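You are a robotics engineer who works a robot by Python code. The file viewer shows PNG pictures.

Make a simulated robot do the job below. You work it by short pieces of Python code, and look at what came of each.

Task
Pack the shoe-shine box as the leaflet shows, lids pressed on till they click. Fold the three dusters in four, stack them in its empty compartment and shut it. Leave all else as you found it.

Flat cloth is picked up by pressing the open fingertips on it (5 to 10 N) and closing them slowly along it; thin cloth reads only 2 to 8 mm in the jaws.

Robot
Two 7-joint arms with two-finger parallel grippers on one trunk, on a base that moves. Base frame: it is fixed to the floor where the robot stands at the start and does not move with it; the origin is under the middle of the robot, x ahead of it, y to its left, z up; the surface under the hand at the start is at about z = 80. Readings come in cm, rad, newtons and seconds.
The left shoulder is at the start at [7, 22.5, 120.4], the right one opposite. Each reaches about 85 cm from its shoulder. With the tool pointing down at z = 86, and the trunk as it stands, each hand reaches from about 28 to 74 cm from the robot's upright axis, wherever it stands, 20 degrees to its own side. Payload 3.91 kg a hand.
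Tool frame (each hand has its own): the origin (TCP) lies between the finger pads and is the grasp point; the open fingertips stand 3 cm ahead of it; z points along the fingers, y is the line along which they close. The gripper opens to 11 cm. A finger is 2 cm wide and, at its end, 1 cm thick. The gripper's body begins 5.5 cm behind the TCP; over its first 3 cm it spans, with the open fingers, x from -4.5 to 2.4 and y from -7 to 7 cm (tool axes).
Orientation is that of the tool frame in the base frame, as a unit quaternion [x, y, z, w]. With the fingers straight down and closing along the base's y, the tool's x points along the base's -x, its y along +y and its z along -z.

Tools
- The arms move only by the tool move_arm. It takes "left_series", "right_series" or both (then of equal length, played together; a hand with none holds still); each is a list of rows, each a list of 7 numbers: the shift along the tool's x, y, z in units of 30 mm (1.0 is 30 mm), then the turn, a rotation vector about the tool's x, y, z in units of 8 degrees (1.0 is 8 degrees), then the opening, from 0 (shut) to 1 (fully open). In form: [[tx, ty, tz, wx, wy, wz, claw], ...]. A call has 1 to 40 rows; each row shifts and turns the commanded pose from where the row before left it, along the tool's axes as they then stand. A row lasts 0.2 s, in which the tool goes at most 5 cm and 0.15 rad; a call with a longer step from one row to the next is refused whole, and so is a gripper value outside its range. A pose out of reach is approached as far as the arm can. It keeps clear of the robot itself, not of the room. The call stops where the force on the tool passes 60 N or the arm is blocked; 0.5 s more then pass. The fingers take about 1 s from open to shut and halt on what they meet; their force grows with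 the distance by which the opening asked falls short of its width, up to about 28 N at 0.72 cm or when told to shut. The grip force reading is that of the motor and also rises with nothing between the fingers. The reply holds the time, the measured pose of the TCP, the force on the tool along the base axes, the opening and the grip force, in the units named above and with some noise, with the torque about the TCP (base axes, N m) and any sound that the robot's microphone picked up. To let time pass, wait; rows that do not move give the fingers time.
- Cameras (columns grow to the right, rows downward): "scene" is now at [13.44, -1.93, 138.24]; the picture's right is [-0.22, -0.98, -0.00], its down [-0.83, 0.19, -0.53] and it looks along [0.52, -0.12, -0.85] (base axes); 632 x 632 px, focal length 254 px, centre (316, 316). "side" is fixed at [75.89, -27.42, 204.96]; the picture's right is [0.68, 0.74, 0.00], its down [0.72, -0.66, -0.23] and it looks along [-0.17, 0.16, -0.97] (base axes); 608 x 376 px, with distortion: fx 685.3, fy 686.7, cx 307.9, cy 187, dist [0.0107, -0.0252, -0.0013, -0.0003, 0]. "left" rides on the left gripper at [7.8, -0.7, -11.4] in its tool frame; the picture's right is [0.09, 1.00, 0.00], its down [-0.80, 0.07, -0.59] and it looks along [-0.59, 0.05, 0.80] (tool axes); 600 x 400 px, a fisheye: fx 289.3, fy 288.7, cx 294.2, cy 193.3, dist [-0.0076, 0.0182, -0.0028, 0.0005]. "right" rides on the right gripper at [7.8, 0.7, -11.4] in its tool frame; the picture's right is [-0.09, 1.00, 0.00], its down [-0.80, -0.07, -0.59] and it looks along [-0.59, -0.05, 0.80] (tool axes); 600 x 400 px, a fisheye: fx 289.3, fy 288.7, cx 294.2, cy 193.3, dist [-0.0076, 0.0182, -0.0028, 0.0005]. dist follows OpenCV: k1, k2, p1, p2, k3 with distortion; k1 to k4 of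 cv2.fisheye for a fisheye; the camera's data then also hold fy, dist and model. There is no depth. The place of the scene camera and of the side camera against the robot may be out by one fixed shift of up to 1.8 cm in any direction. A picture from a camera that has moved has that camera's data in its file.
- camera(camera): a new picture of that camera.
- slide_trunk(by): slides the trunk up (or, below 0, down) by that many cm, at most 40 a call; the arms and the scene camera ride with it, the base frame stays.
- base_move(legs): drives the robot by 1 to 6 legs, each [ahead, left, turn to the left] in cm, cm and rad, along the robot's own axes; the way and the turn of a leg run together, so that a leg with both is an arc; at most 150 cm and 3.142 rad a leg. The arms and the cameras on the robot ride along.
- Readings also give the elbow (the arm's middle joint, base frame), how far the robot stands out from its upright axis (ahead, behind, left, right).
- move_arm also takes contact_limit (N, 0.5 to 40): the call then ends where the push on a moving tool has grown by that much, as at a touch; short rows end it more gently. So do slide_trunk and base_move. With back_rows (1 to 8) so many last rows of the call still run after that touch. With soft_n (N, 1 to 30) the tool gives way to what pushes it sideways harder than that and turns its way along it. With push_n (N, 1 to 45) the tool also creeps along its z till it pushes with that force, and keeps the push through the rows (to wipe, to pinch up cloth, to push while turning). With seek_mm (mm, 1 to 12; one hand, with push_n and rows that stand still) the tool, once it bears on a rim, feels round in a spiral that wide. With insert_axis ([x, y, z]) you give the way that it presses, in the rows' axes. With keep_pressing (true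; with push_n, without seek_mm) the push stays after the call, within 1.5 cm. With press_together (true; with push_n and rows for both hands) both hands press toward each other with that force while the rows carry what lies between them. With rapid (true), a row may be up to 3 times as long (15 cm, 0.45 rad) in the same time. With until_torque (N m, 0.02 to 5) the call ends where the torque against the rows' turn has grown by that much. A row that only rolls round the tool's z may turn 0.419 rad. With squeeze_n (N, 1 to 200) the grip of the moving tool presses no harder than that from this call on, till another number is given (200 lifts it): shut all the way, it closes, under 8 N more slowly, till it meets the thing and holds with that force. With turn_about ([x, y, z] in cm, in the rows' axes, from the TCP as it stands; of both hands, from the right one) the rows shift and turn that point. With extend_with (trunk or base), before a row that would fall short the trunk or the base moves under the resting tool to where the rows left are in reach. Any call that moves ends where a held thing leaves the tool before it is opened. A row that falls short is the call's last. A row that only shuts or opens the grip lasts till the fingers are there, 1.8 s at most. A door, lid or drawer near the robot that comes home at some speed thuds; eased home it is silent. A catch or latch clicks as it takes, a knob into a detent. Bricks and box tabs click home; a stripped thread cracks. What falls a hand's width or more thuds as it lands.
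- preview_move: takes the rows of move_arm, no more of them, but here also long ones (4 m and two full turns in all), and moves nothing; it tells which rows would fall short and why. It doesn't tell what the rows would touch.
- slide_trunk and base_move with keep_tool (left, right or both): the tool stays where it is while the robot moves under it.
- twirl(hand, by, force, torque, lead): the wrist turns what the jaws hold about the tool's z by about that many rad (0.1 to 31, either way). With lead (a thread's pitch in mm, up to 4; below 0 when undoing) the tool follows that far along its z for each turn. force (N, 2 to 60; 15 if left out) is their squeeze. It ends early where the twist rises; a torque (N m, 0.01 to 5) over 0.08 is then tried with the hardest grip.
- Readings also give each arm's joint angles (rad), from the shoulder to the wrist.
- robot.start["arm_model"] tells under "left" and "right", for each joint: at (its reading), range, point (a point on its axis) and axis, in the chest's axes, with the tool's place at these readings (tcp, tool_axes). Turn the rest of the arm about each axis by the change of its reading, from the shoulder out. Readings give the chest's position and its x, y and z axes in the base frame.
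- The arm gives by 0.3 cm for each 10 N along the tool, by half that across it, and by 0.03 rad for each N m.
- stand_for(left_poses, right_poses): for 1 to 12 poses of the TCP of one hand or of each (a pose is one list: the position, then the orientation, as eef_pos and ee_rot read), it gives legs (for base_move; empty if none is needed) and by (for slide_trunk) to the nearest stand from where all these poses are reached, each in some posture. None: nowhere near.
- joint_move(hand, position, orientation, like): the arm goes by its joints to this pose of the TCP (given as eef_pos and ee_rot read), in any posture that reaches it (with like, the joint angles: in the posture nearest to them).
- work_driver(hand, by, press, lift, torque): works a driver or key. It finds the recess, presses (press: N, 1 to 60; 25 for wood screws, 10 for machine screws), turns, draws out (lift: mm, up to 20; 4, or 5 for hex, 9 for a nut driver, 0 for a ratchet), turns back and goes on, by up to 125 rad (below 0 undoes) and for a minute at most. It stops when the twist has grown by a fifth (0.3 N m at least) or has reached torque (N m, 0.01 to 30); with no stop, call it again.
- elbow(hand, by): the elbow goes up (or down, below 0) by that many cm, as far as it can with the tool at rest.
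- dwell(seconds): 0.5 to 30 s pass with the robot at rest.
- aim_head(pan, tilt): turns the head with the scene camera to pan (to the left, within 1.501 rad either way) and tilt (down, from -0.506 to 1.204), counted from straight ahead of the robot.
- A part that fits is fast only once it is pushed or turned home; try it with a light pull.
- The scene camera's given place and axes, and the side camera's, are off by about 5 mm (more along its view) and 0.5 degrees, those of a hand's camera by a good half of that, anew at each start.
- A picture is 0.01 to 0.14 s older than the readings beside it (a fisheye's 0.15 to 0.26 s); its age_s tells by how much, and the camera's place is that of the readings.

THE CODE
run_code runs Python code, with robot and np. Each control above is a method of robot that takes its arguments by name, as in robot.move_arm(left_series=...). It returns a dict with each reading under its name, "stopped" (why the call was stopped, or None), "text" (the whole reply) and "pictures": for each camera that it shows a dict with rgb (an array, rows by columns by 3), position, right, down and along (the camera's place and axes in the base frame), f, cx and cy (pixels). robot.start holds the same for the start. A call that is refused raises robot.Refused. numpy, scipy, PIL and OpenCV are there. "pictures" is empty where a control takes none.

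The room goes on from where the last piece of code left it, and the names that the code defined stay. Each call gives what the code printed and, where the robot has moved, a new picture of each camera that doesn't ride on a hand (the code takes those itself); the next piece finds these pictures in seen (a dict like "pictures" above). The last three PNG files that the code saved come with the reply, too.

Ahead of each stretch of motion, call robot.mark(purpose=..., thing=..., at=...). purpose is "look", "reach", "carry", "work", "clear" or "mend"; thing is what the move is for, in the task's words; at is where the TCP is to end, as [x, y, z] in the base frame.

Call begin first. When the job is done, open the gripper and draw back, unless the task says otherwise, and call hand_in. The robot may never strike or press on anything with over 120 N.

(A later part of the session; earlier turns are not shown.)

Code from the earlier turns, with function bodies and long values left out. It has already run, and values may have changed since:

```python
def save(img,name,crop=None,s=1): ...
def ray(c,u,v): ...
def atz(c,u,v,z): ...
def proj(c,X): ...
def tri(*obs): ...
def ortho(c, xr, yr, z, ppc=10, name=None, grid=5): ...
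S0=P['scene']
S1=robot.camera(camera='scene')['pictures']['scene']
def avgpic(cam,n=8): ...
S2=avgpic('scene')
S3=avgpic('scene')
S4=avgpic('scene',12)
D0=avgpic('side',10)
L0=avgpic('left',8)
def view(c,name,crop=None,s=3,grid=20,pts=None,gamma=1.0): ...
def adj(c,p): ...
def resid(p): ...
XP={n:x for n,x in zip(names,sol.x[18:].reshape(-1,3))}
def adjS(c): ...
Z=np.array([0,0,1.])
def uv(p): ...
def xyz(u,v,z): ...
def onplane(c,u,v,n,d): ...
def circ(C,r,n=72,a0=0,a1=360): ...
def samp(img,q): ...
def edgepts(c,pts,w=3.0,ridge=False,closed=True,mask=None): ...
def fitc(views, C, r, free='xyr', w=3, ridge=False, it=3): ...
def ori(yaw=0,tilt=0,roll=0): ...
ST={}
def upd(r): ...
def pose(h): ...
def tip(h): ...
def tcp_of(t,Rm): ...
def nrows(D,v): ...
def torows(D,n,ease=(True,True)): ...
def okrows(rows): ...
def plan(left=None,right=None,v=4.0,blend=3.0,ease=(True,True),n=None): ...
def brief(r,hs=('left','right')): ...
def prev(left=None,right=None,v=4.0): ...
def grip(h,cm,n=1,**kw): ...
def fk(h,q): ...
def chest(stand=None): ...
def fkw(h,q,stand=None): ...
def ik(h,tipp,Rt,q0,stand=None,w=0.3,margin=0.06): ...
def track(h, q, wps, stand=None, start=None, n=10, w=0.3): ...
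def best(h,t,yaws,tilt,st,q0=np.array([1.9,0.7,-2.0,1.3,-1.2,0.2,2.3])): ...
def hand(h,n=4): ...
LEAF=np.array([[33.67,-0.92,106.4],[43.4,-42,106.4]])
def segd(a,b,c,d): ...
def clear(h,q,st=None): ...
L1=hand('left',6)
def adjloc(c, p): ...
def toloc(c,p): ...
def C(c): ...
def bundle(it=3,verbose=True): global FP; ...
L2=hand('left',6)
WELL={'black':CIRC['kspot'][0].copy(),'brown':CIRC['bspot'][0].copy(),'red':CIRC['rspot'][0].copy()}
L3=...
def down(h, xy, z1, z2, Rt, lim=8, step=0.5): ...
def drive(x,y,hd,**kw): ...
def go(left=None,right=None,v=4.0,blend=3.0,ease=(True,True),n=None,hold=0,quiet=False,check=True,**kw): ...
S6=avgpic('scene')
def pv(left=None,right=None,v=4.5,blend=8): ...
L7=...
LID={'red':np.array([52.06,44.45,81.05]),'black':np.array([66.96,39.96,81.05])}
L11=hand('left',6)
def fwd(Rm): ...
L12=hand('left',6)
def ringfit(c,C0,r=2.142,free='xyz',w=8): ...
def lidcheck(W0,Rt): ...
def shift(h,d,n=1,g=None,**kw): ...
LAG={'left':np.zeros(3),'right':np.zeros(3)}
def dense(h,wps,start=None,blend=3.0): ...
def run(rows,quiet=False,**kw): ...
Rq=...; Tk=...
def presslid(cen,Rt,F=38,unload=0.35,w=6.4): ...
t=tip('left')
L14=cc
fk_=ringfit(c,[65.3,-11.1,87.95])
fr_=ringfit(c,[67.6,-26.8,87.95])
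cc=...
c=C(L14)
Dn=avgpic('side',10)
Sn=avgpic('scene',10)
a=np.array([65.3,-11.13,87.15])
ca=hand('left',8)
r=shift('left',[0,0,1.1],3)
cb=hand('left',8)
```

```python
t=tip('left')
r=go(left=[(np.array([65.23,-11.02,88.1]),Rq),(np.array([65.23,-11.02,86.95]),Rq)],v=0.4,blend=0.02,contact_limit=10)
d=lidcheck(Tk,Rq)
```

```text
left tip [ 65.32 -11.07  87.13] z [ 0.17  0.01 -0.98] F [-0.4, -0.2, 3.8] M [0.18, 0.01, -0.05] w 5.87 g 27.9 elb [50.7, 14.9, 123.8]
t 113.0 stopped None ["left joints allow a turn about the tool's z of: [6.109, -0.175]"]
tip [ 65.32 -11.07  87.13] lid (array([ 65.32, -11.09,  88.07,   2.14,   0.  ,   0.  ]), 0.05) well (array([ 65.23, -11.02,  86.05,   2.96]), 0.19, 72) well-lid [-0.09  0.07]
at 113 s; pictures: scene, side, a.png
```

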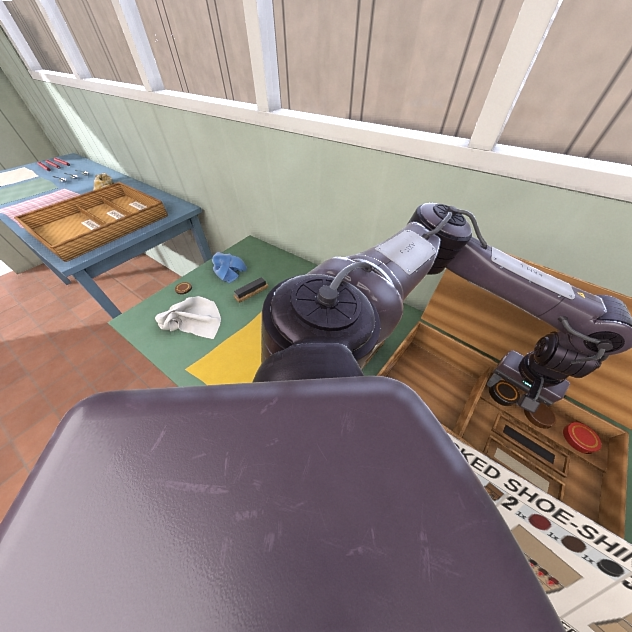

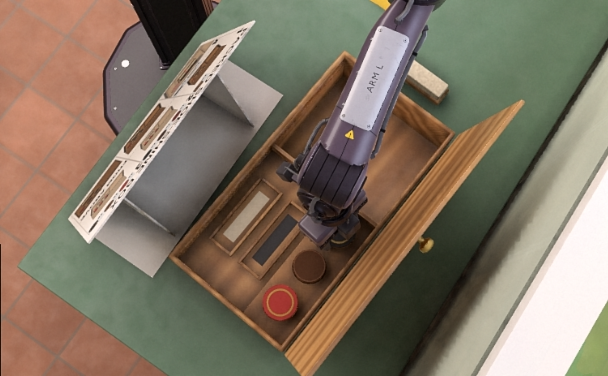

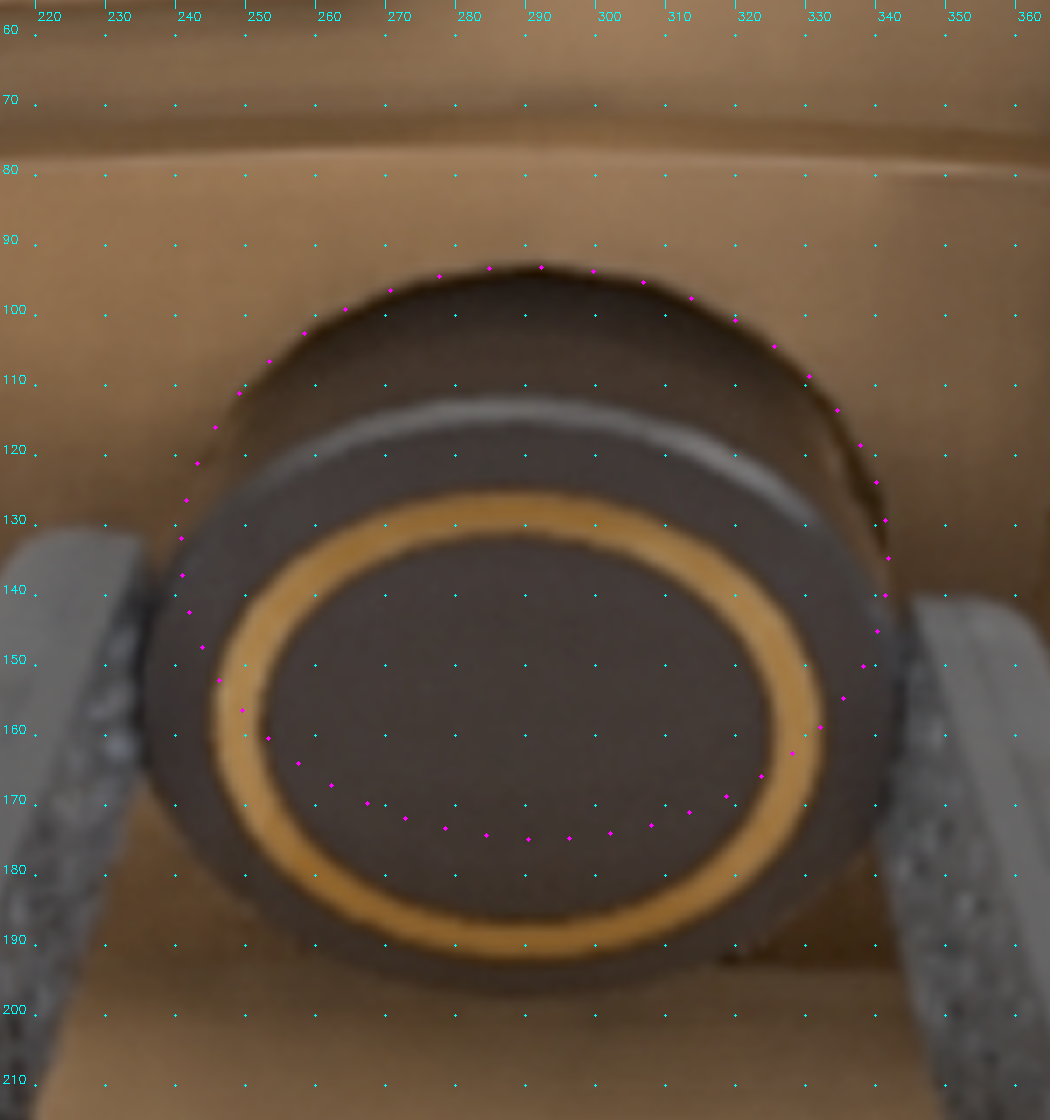

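```python
view(S3,'a.png',(250,320,370,500),6,20,gamma=0.7)
view(S4,'b.png',(330,330,450,430),8,20,gamma=0.7)
view(S6,'c.png',(90,280,250,420),7,20,gamma=0.7)
```

```text
at 113 s; pictures: a.png, b.png, c.png
```

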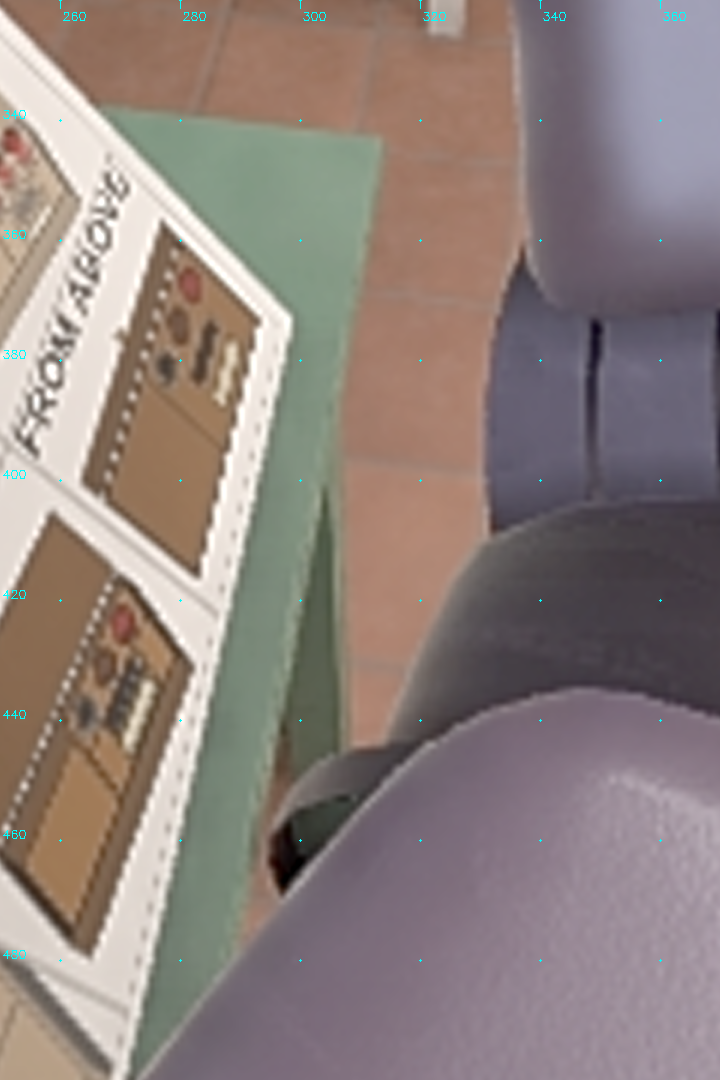

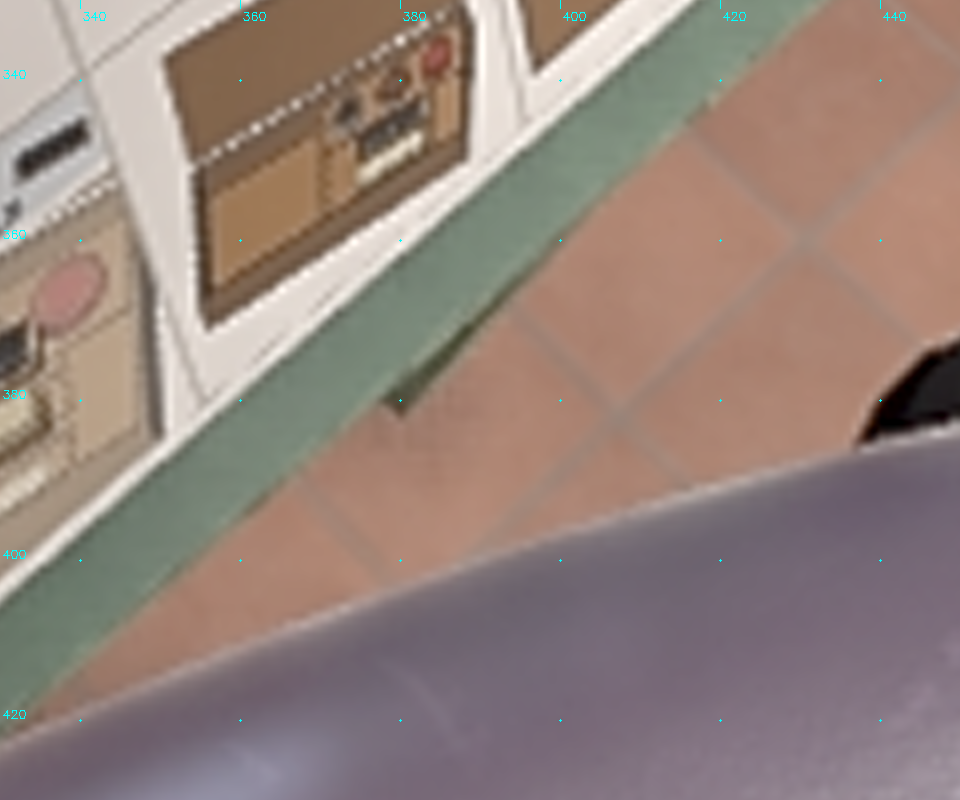

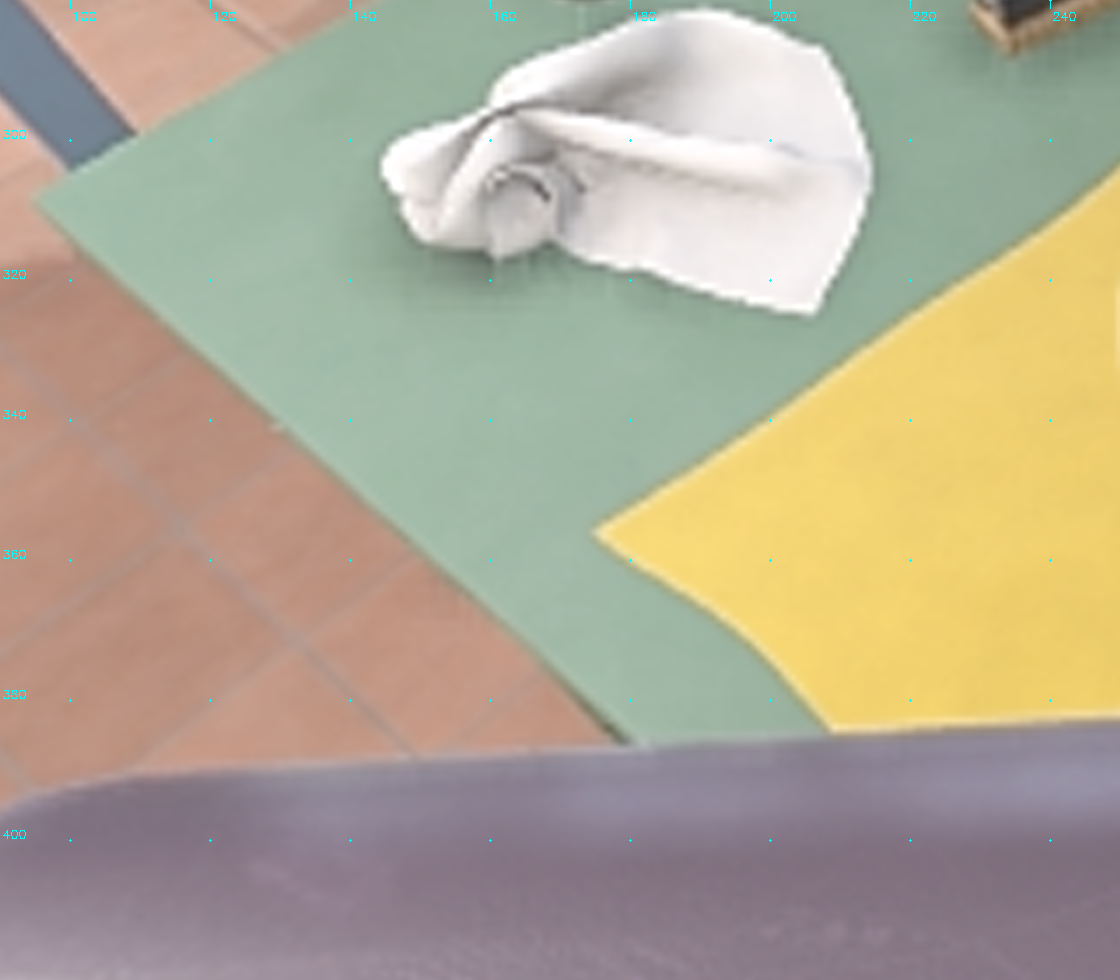

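```python
cFR=XP['tabFR'].copy(); cFL=atz(C(S6),94.5,309,79.85); cBL=atz(C(S6),247,221.5,79.85)
print(cFR,cFL,cBL)
ET=(cFL-cFR); ET[2]=0; Ltab=np.linalg.norm(ET); ET/=Ltab; NT=np.array([ET[1],-ET[0],0]); TH=np.degrees(np.arctan2(NT[1],NT[0])); print(Ltab,TH)
O=np.array([cFR[0],cFR[1],0]); O=O-ET*(O@ET)
def tb_(p): return np.array([(p-O)@NT,(p-O)@ET,p[2]]).round(2)   # depth from the front edge, along the edge, z
def W(a,b,z=0): return O+a*NT+b*ET+z*Z
print('corners',tb_(cFR),tb_(cFL),tb_(cBL))
print('right leg foot',tb_(atz(C(S4),380,382,0)))
print('robot',tb_(np.array([*ST['robot x, y, heading'][:2],0])))
print('base outline from side at start',[atz(C(D0),*q,15).round(1) for q in [(125,25),(107,68),(111,110),(124,125)]])
print('brown lid',tb_(atz(C(S6),175.7,273,80.95)),atz(C(S6),175.7,273,80.95))
print('leaflet',[tb_(p) for p in LEAF],tb_(XP['leafBL']),tb_(XP['leafBaseBL']))
print('box FL',tb_(XP['boxFL']),'dust',tb_(XP['dustBR']),tb_(XP['dustBL']),tb_(atz(C(S6),175,356,80)))
print('blue table legs',tb_(atz(C(S2),266,291,0)),tb_(atz(C(S2),251,244,75)))
# brushes
for nm,cc in (('S6',S6),('S1',S1)): view(C(cc),nm+'.png',(205,245,285,315),12,10)
view(C(L0),'a.png',(325,45,405,185),7,10)
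```

```text
[ 30.11 -57.43  79.58] [-5.2  89.77 79.85] [ 61.67 106.79  79.85]
151.376705064103 13.487009506673507
corners [ -0.   -62.87  79.58] [-0.   88.51 79.85] [68.99 89.46 79.85]
right leg foot [  2.85 -56.92   0.  ]
robot [-14.79  -3.78   0.  ]
base outline from side at start [array([-30.8,  -5.1,  15. ]), array([-23.6, -17.8,  15. ]), array([-12.6, -25.1,  15. ]), array([ -6.5, -25.2,  15. ])]
brown lid [25.84 81.57 80.95] [21.55 89.05 80.95]
leaflet [array([ 16.64,  -8.75, 106.4 ]), array([ 16.52, -50.96, 106.4 ])] [ 1.98 -9.02 80.17] [21.29 -8.82 79.88]
box FL [28.01  1.83 89.23] dust [32.53 17.   79.8 ] [34.34 47.21 79.86] [ 4.49 51.05 80.  ]
blue table legs [ 13.34 199.37   0.  ] [  3.62 142.57  75.  ]
at 113 s; pictures: S6.png, S1.png, a.png
```

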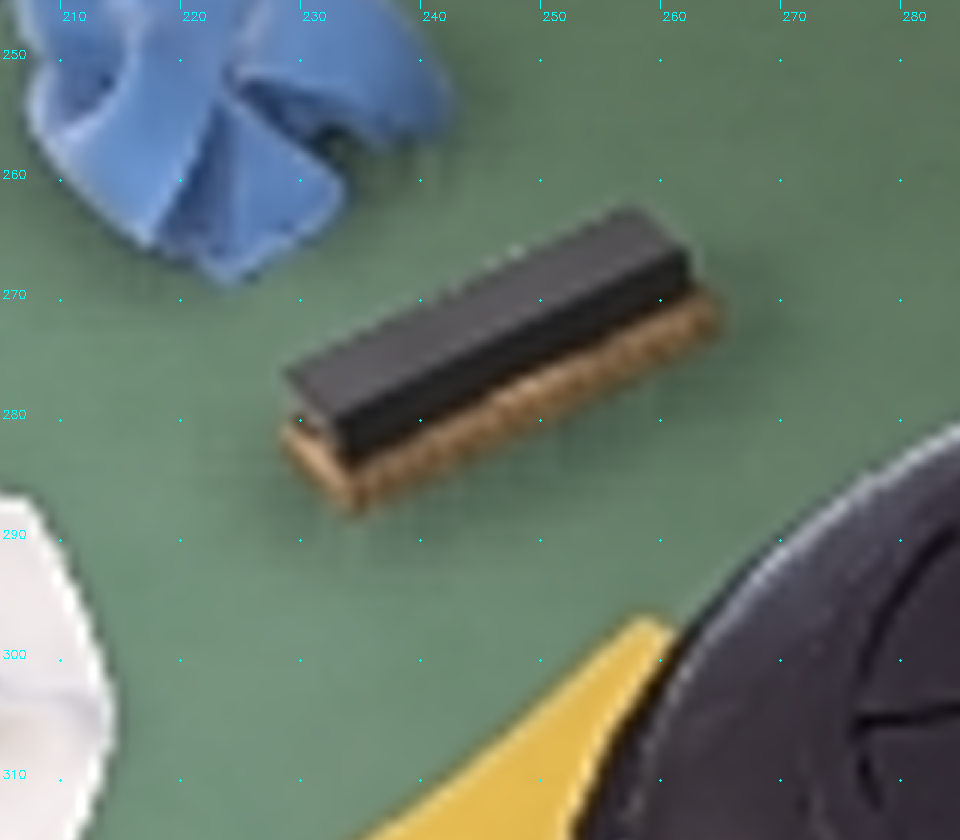

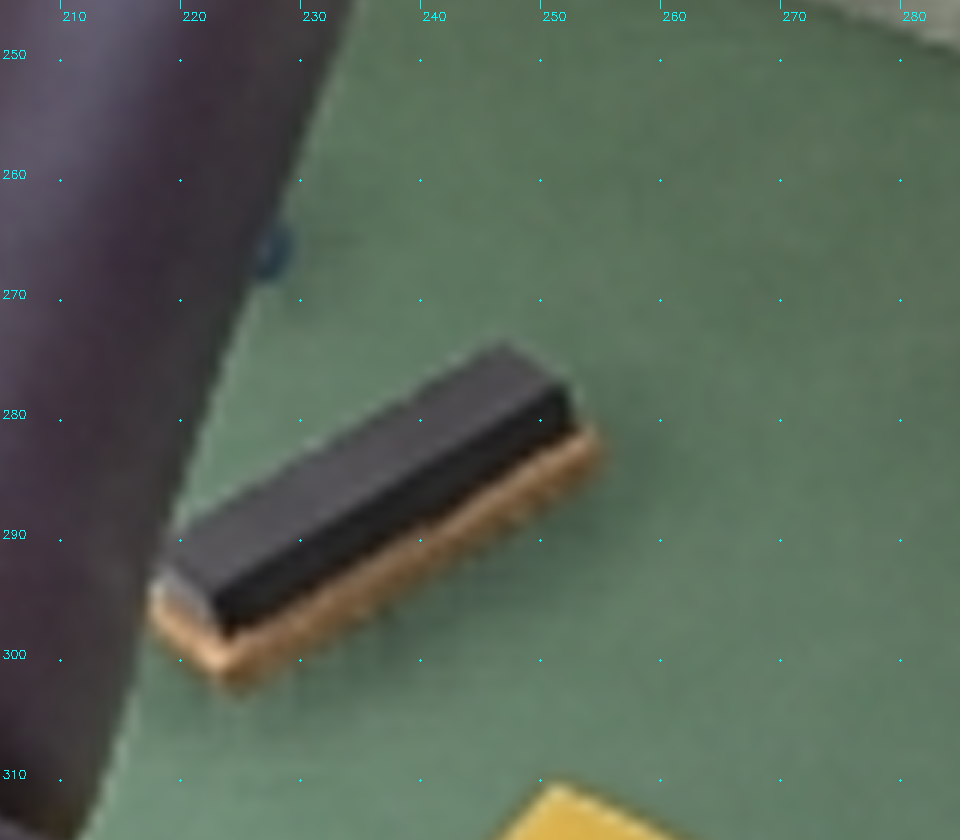

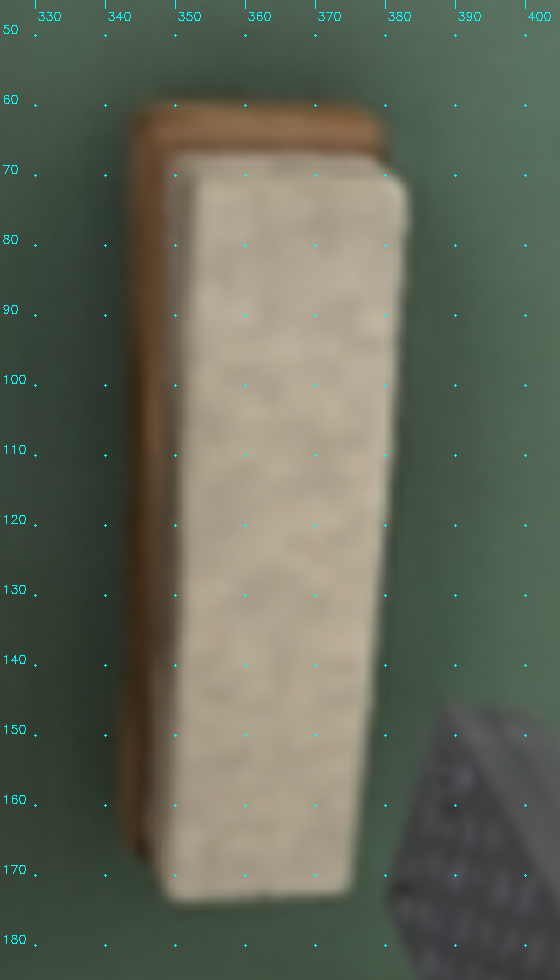

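```python
def route(pts,**kw):
    # pts: (a,b,heading deg) in the table's axes
    x0,y0,h0=ST['robot x, y, heading']; legs=[]
    for a_,b_,hd in pts:
        x,y,_=W(a_,b_); th=np.radians(hd)-h0; an=h0+th/2
        d=np.array([[np.cos(an),np.sin(an)],[-np.sin(an),np.cos(an)]])@np.array([x-x0,y-y0])/np.sinc(th/2/np.pi)
        legs.append([float(d[0]),float(d[1]),float(th)]); x0,y0,h0=x,y,np.radians(hd)
    r=upd(robot.base_move(legs=legs,**kw)); brief(r); x,y,h=r['robot x, y, heading']; print('stand',tb_(np.array([x,y,0])),np.degrees(h)); return r
robot.mark(purpose='clear',thing='black lid',at=[54,-5,98])
grip('left',6.45,quiet=True)
t=tip('left')
r=go(left=[(t+[-0.2,0,6],Rq,6.45),(np.array([54.5,-5,94.5]),ori(-25,8),7.8)],v=3.5)
print(r['left_joint angles'])
robot.mark(purpose='reach',thing='brown lid (left hand) and dark brush (right hand)',at=[21.5,89,84])
r=route([(-17.5,12,TH),(-16.5,51,TH)])
r=upd(robot.aim_head(pan=0.2,tilt=1.05))
```

```text
left tip [54.51 -5.05 94.52] z [ 0.12 -0.06 -0.99] F [-0.5, 0.8, 0.7] M [0.12, -0.05, -0.03] w 7.67 g 0.0 elb [47.3, 25.2, 126.9]
t 116.2 stopped None ["left joints allow a turn about the tool's z of: [5.585, -0.349]"]
[1.548, 1.243, -1.667, 2.066, -1.393, -0.182, 2.594]
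left tip [21.86 87.82 94.59] z [ 0.12  0.06 -0.99] F [0.7, -0.9, -0.2] M [0.28, 0.27, 0.02] w 7.67 g 0.0 elb [-6.2, 101.4, 126.9]
right tip [ 46.36  14.58 116.52] z [ 0.31  0.08 -0.95] F [-0.5, 1.1, -0.3] M [-0.16, -0.05, -0.08] w 7.85 g 0.1 elb [10.9, 1.8, 137.0]
t 121.2 stopped None []
stand [-16.52  49.81   0.  ] 13.521803965087427
at 123 s; pictures: scene, side
```

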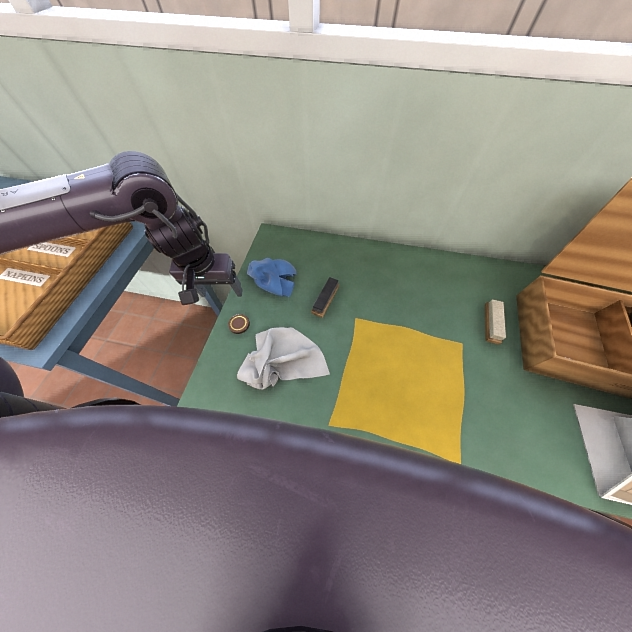

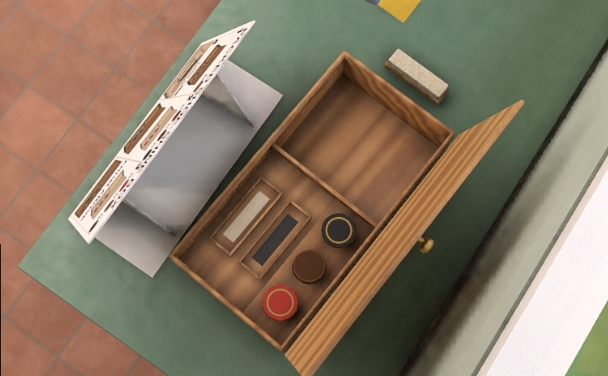

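```python
S7=avgpic('scene',8); S7['h']='scene'; L15=hand('left',6)
view(C(S7),'a.png',(220,240,380,400),7,10)
view(C(L15),'b.png',None,2,20)
print(ringfit(C(L15),[21.5,89,80.95],w=8))
# light brush corners (bristle top) from two views
print([tri((C(L0),*a),(C(S0),*b)) for a,b in [((352.7,71),(203.2,339)),((382.7,71.5),(189.5,340.3)),((374.7,172.3),(184.8,302.5)),((349.3,173.5),(196.3,299.6))]])
```

```text
(array([19.34, 88.3 , 86.93,  2.14,  0.  ,  0.  ]), 1.86)
[(array([47.82, 19.31, 81.62]), array([0.11, 0.11])), (array([47.05, 21.86, 83.43]), array([0.09, 0.09])), (array([58.24, 23.28, 84.22]), array([0.04, 0.04])), (array([58.88, 20.5 , 83.86]), array([0.07, 0.07]))]
at 123 s; pictures: a.png, b.png
```

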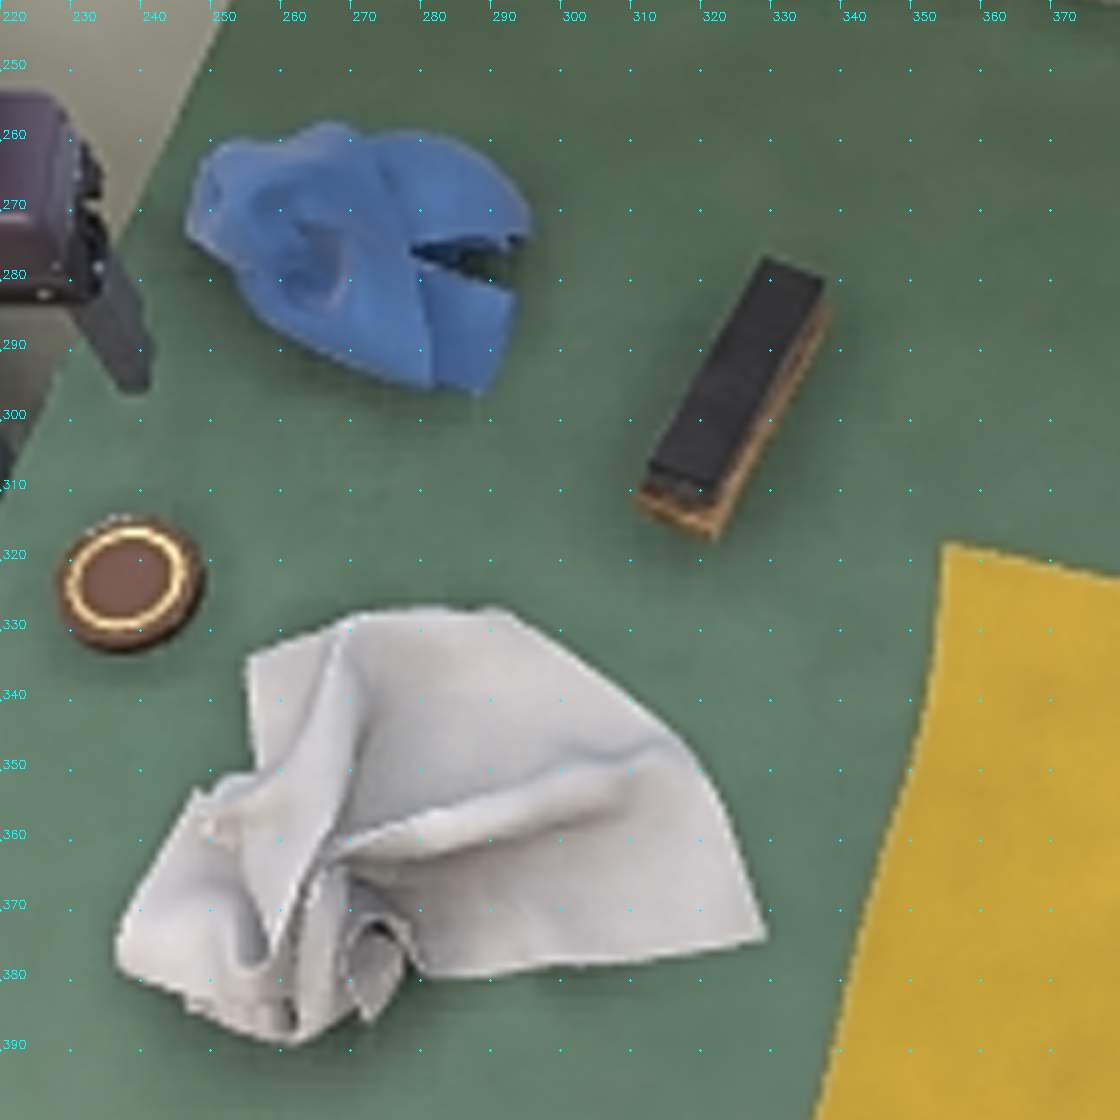

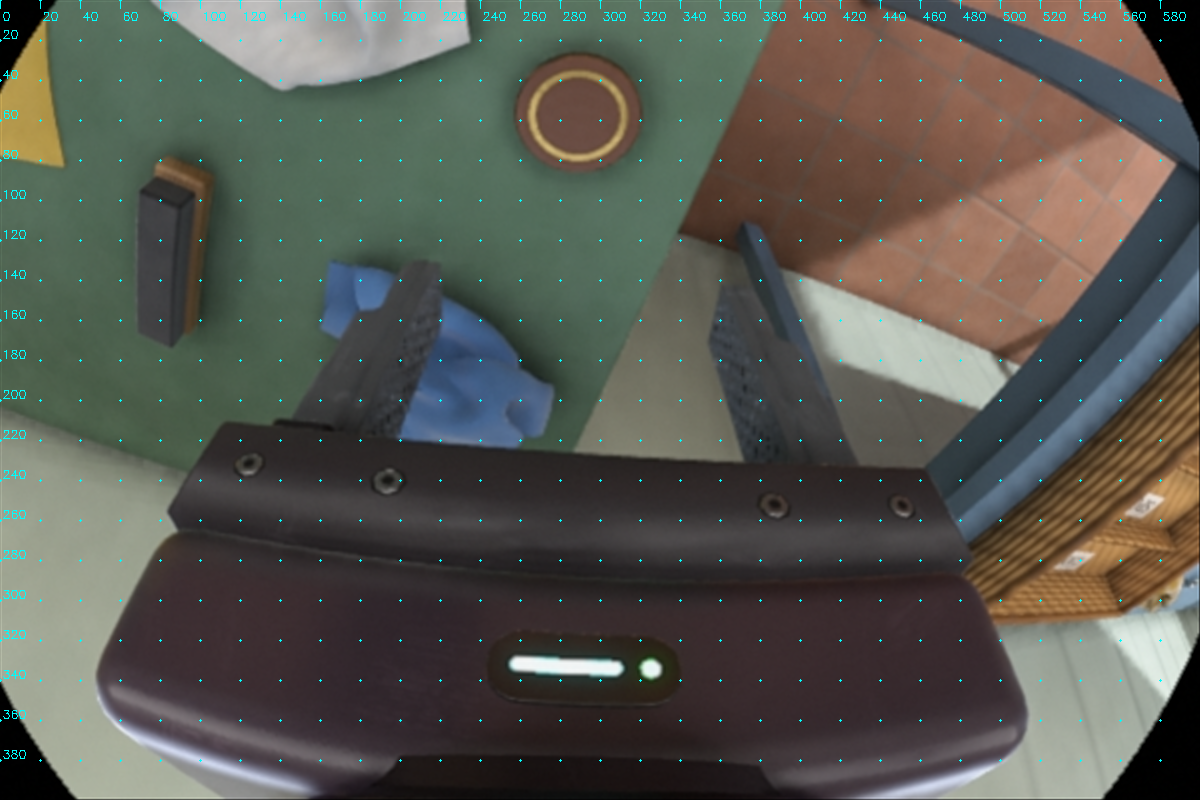

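```python
p0=atz(C(L15),289,57.5,80.95); f=ringfit(C(L15),p0,w=5); print(p0,f); LID['brown']=f[0][:3]
print('scene says',atz(C(S7),238.3,322.6,80.95))
cs=[tri((C(L15),*a),(C(S7),*b)) for a,b in [((70,94.5),(321.7,309.5)),((89,105),(312.3,306.3)),((85.5,173.5),(329,276.8)),((69,164),(337.7,279.7))]]
print(cs)
print([atz(C(S7),*b,83.4) for b in [(321.7,309.5),(312.3,306.3),(329,276.8),(337.7,279.7)]])
print([atz(C(L15),*a,83.4) for a in [(70,94.5),(89,105),(85.5,173.5),(69,164)]])
print([atz(C(L0),*a,83.4) for a in [(352.7,71),(382.7,71.5),(374.7,172.3),(349.3,173.5)]])
print(ST['right_joint angles'],ST['left_joint angles'])
```

```text
[21.12 87.11 80.95] (array([21.21, 87.14, 80.87,  2.14,  0.  ,  0.  ]), 0.03)
scene says [21.54 87.89 80.95]
[(array([33.71, 67.25, 84.05]), array([0.29, 0.29])), (array([33.61, 70.1 , 84.25]), array([0.13, 0.13])), (array([45.2 , 70.06, 84.06]), array([0.31, 0.31])), (array([45.21, 67.2 , 83.95]), array([0.46, 0.46]))]
[array([34.4 , 67.52, 83.4 ]), array([34.23, 70.4 , 83.4 ]), array([46.04, 70.45, 83.4 ]), array([46.15, 67.6 , 83.4 ])]
[array([33.9 , 66.84, 83.4 ]), array([34.19, 69.61, 83.4 ]), array([45.63, 69.65, 83.4 ]), array([45.26, 66.83, 83.4 ])]
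[array([47.5 , 18.81, 83.4 ]), array([47.07, 21.78, 83.4 ]), array([58.74, 23.56, 83.4 ]), array([59.21, 20.58, 83.4 ])]
[2.838, 1.248, -2.541, 1.672, -1.478, 0.258, 1.866] [1.546, 1.244, -1.667, 2.065, -1.393, -0.182, 2.594]
at 123 s; pictures: none, as the robot has not moved
```

```python
BD=np.array([39.6,68.5,83.7]); Rk=ori(22,10)
wl=[(LID['brown']+[0,0,4.5],Rk,7.8)]
for yw,mid in ((0,5),(180,100)):
    wr=[(np.array([42,42,103.]),ori(mid,8 if yw==0 else 0),6),(BD+[0,-2,11],ori(yw,0),5.5),(BD+[0,0,4],ori(yw,0),5.5)]
    print(yw); pv(left=wl,right=wr+[(BD-[0,0,2],None)],blend=5)
    for q,e in track('right',np.array(ST['right_joint angles']),[(w[0],w[1]) for w in wr],n=5): print('  ',q,round(e,2),fkw('right',q)[2][3])
pv(left=wl+[(LID['brown']-[0,0,0.8],Rk)])
```

```text
0
18 right hand would fall short: row 18 (row 18: the arm would meet the robot's body; short by 1.5 cm and 0.0 rad; the last pose is in reach with the trunk moved by -5.0 cm; with extend_with the robot looks for a place from which the 
   [ 2.19  0.6  -2.25  1.82 -1.12  0.28  2.86] 0.0 [ 24.23  17.81 141.24]
   [ 1.69 -0.16 -1.97  0.92 -1.3   0.35  2.91] 0.0 [ 26.43  41.37 130.19]
   [ 1.53 -0.31 -2.1   0.67 -1.21  0.38  2.86] 0.0 [ 24.26  45.18 125.39]
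180
26 right hand would fall short: row 26 (row 26: the arm would meet the robot's body; short by 1.6 cm and 0.0 rad; the last pose is in reach with the trunk moved by -5.0 cm; with extend_with the robot looks for a place from which the 
   [ 2.23  0.49 -2.38  1.7  -1.05  0.52  1.17] 0.0 [ 24.28  20.77 142.93]
   [ 1.98 -0.28 -2.5   1.15 -0.67  0.75  0.26] 0.0 [ 23.35  43.67 137.23]
   [ 1.68 -0.34 -2.41  0.85 -0.9   0.62  0.03] 0.02 [ 23.98  45.62 128.96]
6 every row is in reach
at 123 s; pictures: scene, side
```

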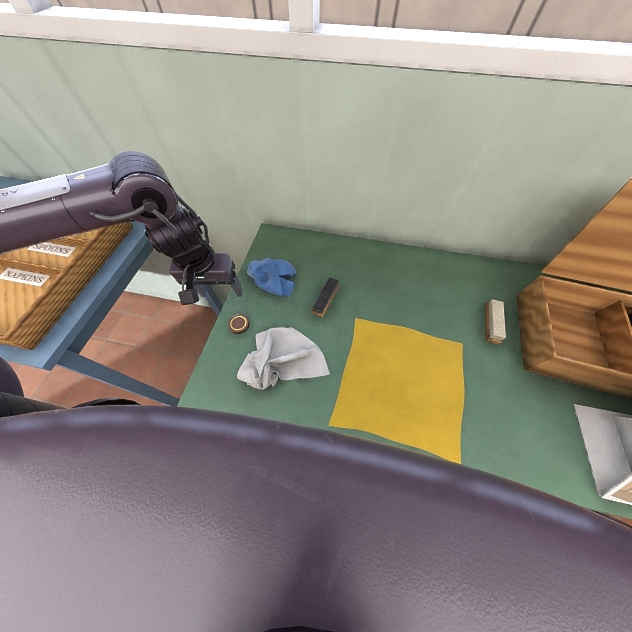

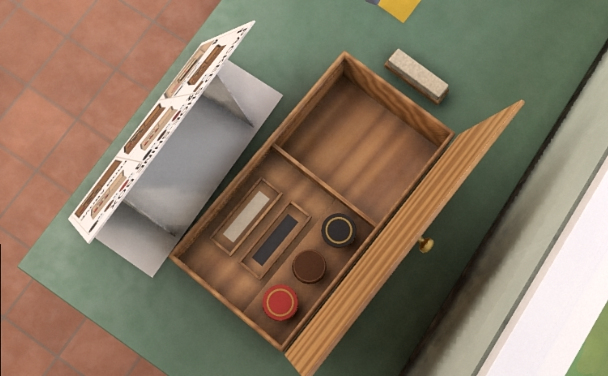

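```python
robot.mark(purpose='reach',thing='brown lid (left hand) and dark brush (right hand)',at=list(LID['brown']+[0,0,2.2]))
r=upd(robot.slide_trunk(by=-6.0)); brief(r)
Rd=ori(0,8)
wr=[(np.array([42,45,98.]),ori(5,10),6),(BD+[0,-1.5,10],Rd,5.5),(BD+[0,0,4],Rd,5.5)]
if pv(left=wl,right=wr+[(BD-[0,0,2],None)],blend=5):
    r=go(left=wl,right=wr,v=4.2,blend=5); print(r['right_joint angles'])
    R7=hand('right',6); L16=hand('left',6)
    f=ringfit(C(L16),LID['brown'],w=8); print(f)
    view(C(R7),'a.png',(200,0,400,230),5,10,gamma=0.7)
```

```text
left tip [21.8  88.01 88.55] z [ 0.13  0.06 -0.99] F [-0.4, -2.2, 0.3] M [0.53, 0.14, -0.05] w 7.67 g 0.1 elb [-6.2, 101.5, 120.9]
right tip [ 46.31  14.85 110.65] z [ 0.32  0.09 -0.94] F [-0.4, 1.8, 0.7] M [-0.23, -0.1, -0.17] w 7.85 g 0.1 elb [10.9, 1.8, 131.0]
t 124.3 stopped None []
18 every row is in reach
left tip [21.32 87.09 85.27] z [ 0.16  0.06 -0.98] F [0.7, -1.3, -0.5] M [0.1, 0.16, -0.1] w 7.67 g 0.1 elb [-6.5, 101.5, 119.9]
right tip [39.79 68.41 87.55] z [ 0.14  0.   -0.99] F [-1.0, 1.0, -1.7] M [-0.2, -0.2, -0.1] w 5.54 g 0.0 elb [26.6, 41.4, 122.9]
t 128.9 stopped None ["left joints allow a turn about the tool's z of: [5.585, -0.349]", "right joints allow a turn about the tool's z of: [0.175, -2.793]"]
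[1.644, -0.161, -1.881, 0.991, -1.309, 0.098, 2.985]
(array([21.22, 87.08, 80.93,  2.14,  0.  ,  0.  ]), 0.03)
at 129 s; pictures: scene, side, a.png
```

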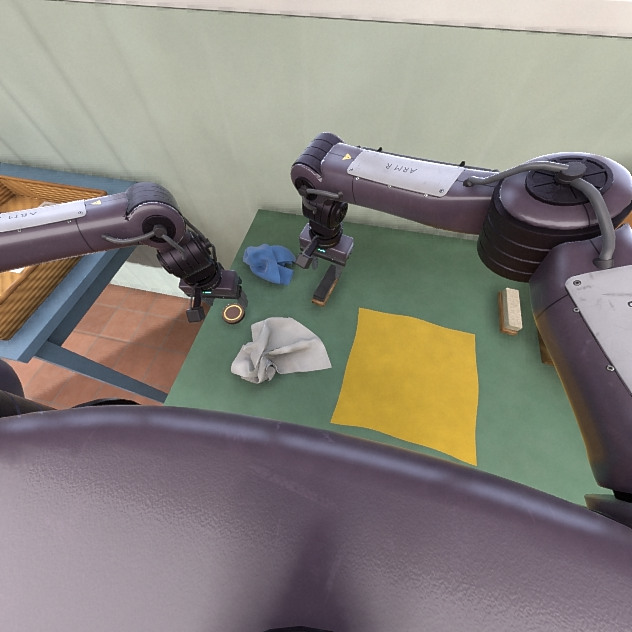

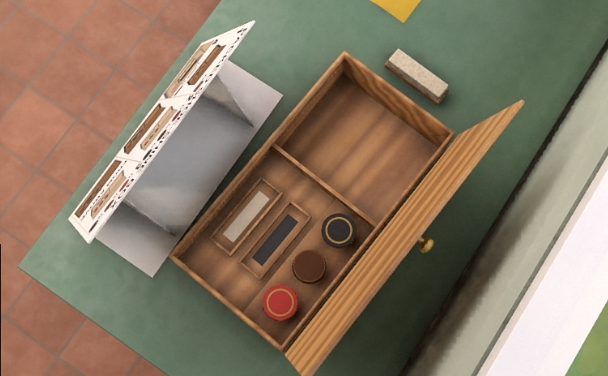

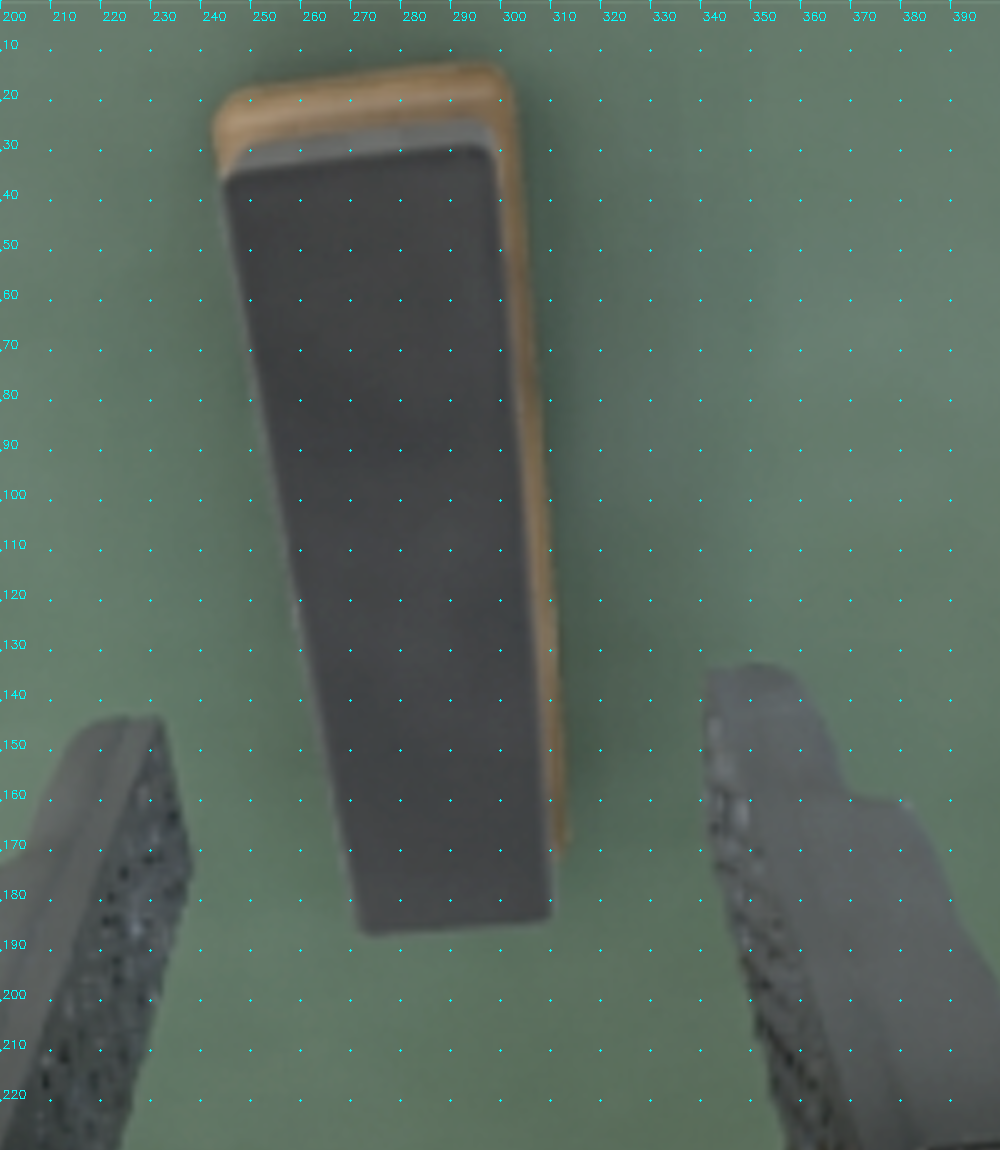

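```python
def rect(c,px,z):
    q=np.array([atz(c,*p,z) for p in px]); d=(q[2]+q[3]-q[0]-q[1])/2
    return q.mean(0),np.degrees(np.arctan2(d[1],d[0])),np.linalg.norm(d),(np.linalg.norm(q[0]-q[1])+np.linalg.norm(q[2]-q[3]))/2
px=[(243.8,34.8),(299,28.5),(310.3,184),(271.3,187.6)]
for z in (83.4,83.7,84): print(z,rect(C(R7),px,z))
print([tri((C(R7),*a),(C(L15),*b)) for a,b in zip(px,[(70,94.5),(89,105),(85.5,173.5),(69,164)])])
cen,yw,_,_=rect(C(R7),px,83.7); Rd=ori(yw,8)
tl=np.r_[f[0][:2],80.15]+0.1*fwd(Rk); td=np.r_[cen[:2],81.8]+0.1*fwd(Rd)
r=go(left=[(tl+[0,0,2.5],Rk,7.4),(tl,Rk,7.4)],right=[(td+[0,0,3],Rd,5),(td,Rd,5)],v=1.8)
r=run({'left_series':[[0,0,0,0,0,0,4.5/11]]*2,'right_series':[[0,0,0,0,0,0,1.5/11]]*2})
R8=hand('right',6); view(C(R8),'a.png',(200,0,400,260),4,10,gamma=0.7)
```

```text
83.4 (array([40.07, 68.05, 83.4 ]), np.float64(-0.2702719785360828), np.float64(11.814213666569948), np.float64(3.0751101886328707))
83.7 (array([39.9 , 68.07, 83.7 ]), np.float64(-0.270271978536126), np.float64(11.599246647409766), np.float64(3.019156632222256))
84 (array([39.73, 68.09, 84.  ]), np.float64(-0.2702719785361353), np.float64(11.384279628249569), np.float64(2.9632030758116423))
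[(array([34.28, 66.47, 82.92]), array([0.04, 0.04])), (array([34.16, 69.62, 83.42]), array([0.01, 0.01])), (array([46.09, 69.51, 83.14]), array([0.08, 0.08])), (array([46.59, 66.27, 82.57]), array([0.16, 0.16]))]
left tip [21.2  87.04 80.17] z [ 0.16  0.06 -0.99] F [-2.2, -0.4, 0.9] M [0.16, -0.18, -0.05] w 7.38 g 0.2 elb [-5.6, 101.2, 118.7]
right tip [39.97 68.02 81.76] z [ 0.14 -0.   -0.99] F [-1.0, 0.8, -2.0] M [-0.09, -0.14, 0.06] w 5.05 g 0.1 elb [26.2, 42.1, 119.9]
t 130.3 stopped None ["left joints allow a turn about the tool's z of: [5.585, -0.524]", "right joints allow a turn about the tool's z of: [0.349, -2.269]"]
left tip [21.27 87.14 80.17] z [ 0.16  0.06 -0.98] F [-2.2, -1.7, -0.8] M [0.35, -0.24, -0.04] w 5.87 g 28.1 elb [-5.7, 101.2, 118.7]
right tip [39.94 68.01 81.77] z [ 0.14 -0.   -0.99] F [-0.6, 1.0, -1.8] M [-0.05, -0.19, -0.02] w 3.09 g 27.5 elb [26.2, 42.1, 119.9]
t 131.2 stopped None ["left joints allow a turn about the tool's z of: [5.585, -0.524]", "right joints allow a turn about the tool's z of: [0.349, -2.269]"]
at 131 s; pictures: scene, side, a.png
```

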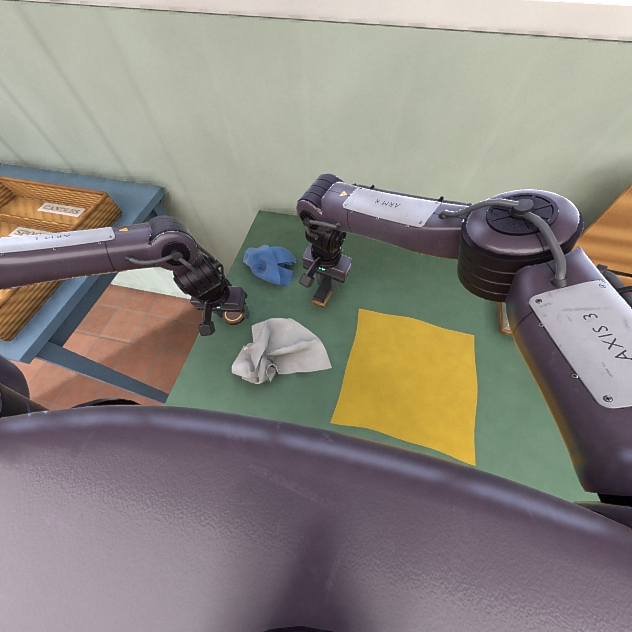

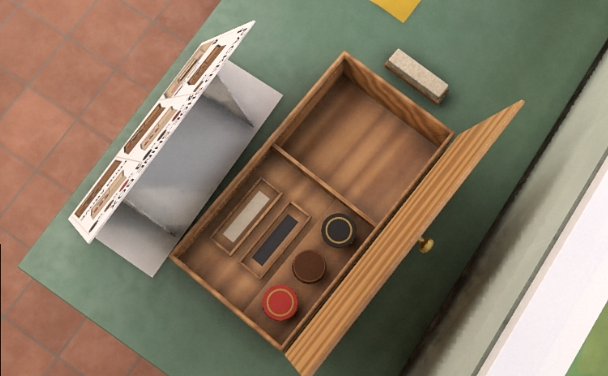

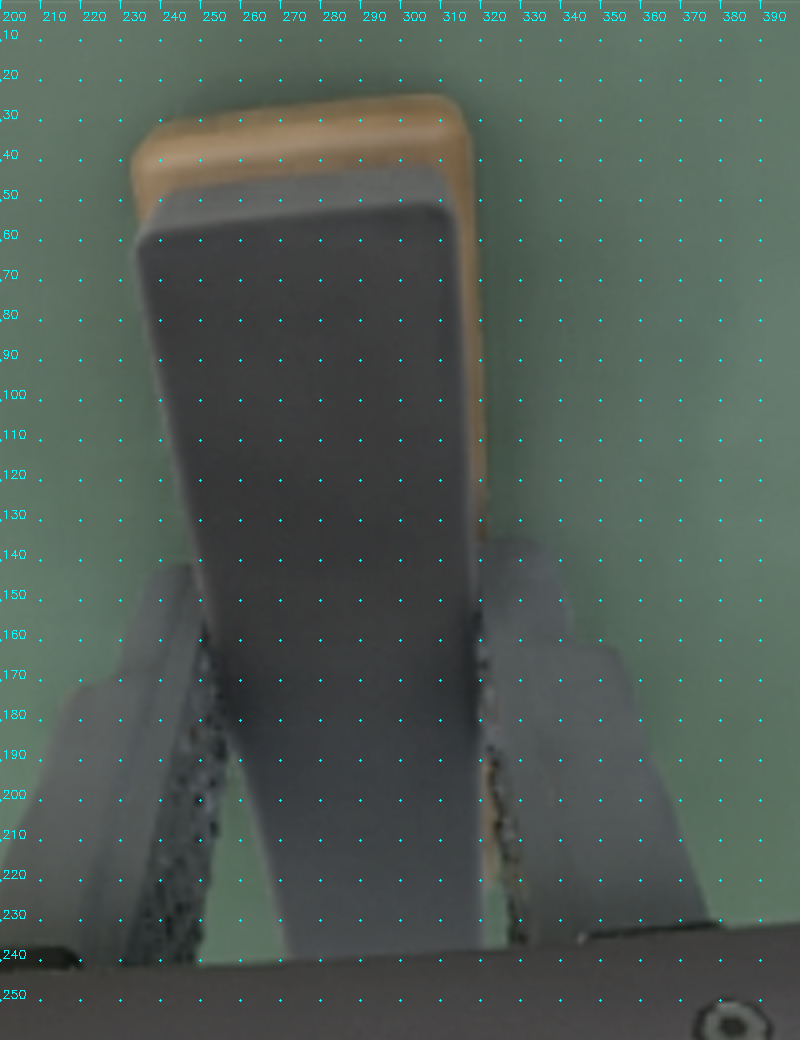

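```python
robot.mark(purpose='carry',thing='brown lid and dark brush to the box',at=[66,-19,92])
tl=tip('left'); td=tip('right')
wl=[(tl+[0.5,0,9],Rk),(W(34.5,73,94.5),ori(16,10))]
wr=[(td+[0,-0.5,8],Rd),(W(39.5,31.8,95),ori(116,8))]
r=go(left=wl,right=wr,v=4.2,blend=5); print(r['left_joint angles'],r['right_joint angles'])
print(tb_(np.array(r['left_elbow'])),tb_(np.array(r['right_elbow'])))
```

```text
left tip [32.02 82.64 94.46] z [ 0.16  0.05 -0.99] F [0.4, -1.3, 1.2] M [0.4, 0.16, -0.01] w 5.87 g 27.8 elb [3.6, 97.3, 128.3]
right tip [46.49 43.91 95.02] z [-0.06  0.12 -0.99] F [0.5, 0.7, -0.7] M [-0.05, -0.05, -0.12] w 3.09 g 27.9 elb [27.0, 20.4, 131.8]
t 136.3 stopped None ["left joints allow a turn about the tool's z of: [5.76, -0.349]", "right joints allow a turn about the tool's z of: [2.443, -3.84]"]
[1.923, 0.855, -1.96, 1.845, -1.302, 0.044, 2.585] [2.004, 0.532, -2.192, 1.442, -1.131, 0.518, 0.693]
[ 10.31  93.78 128.3 ] [ 15.13  13.54 131.8 ]
at 136 s; pictures: scene, side
```

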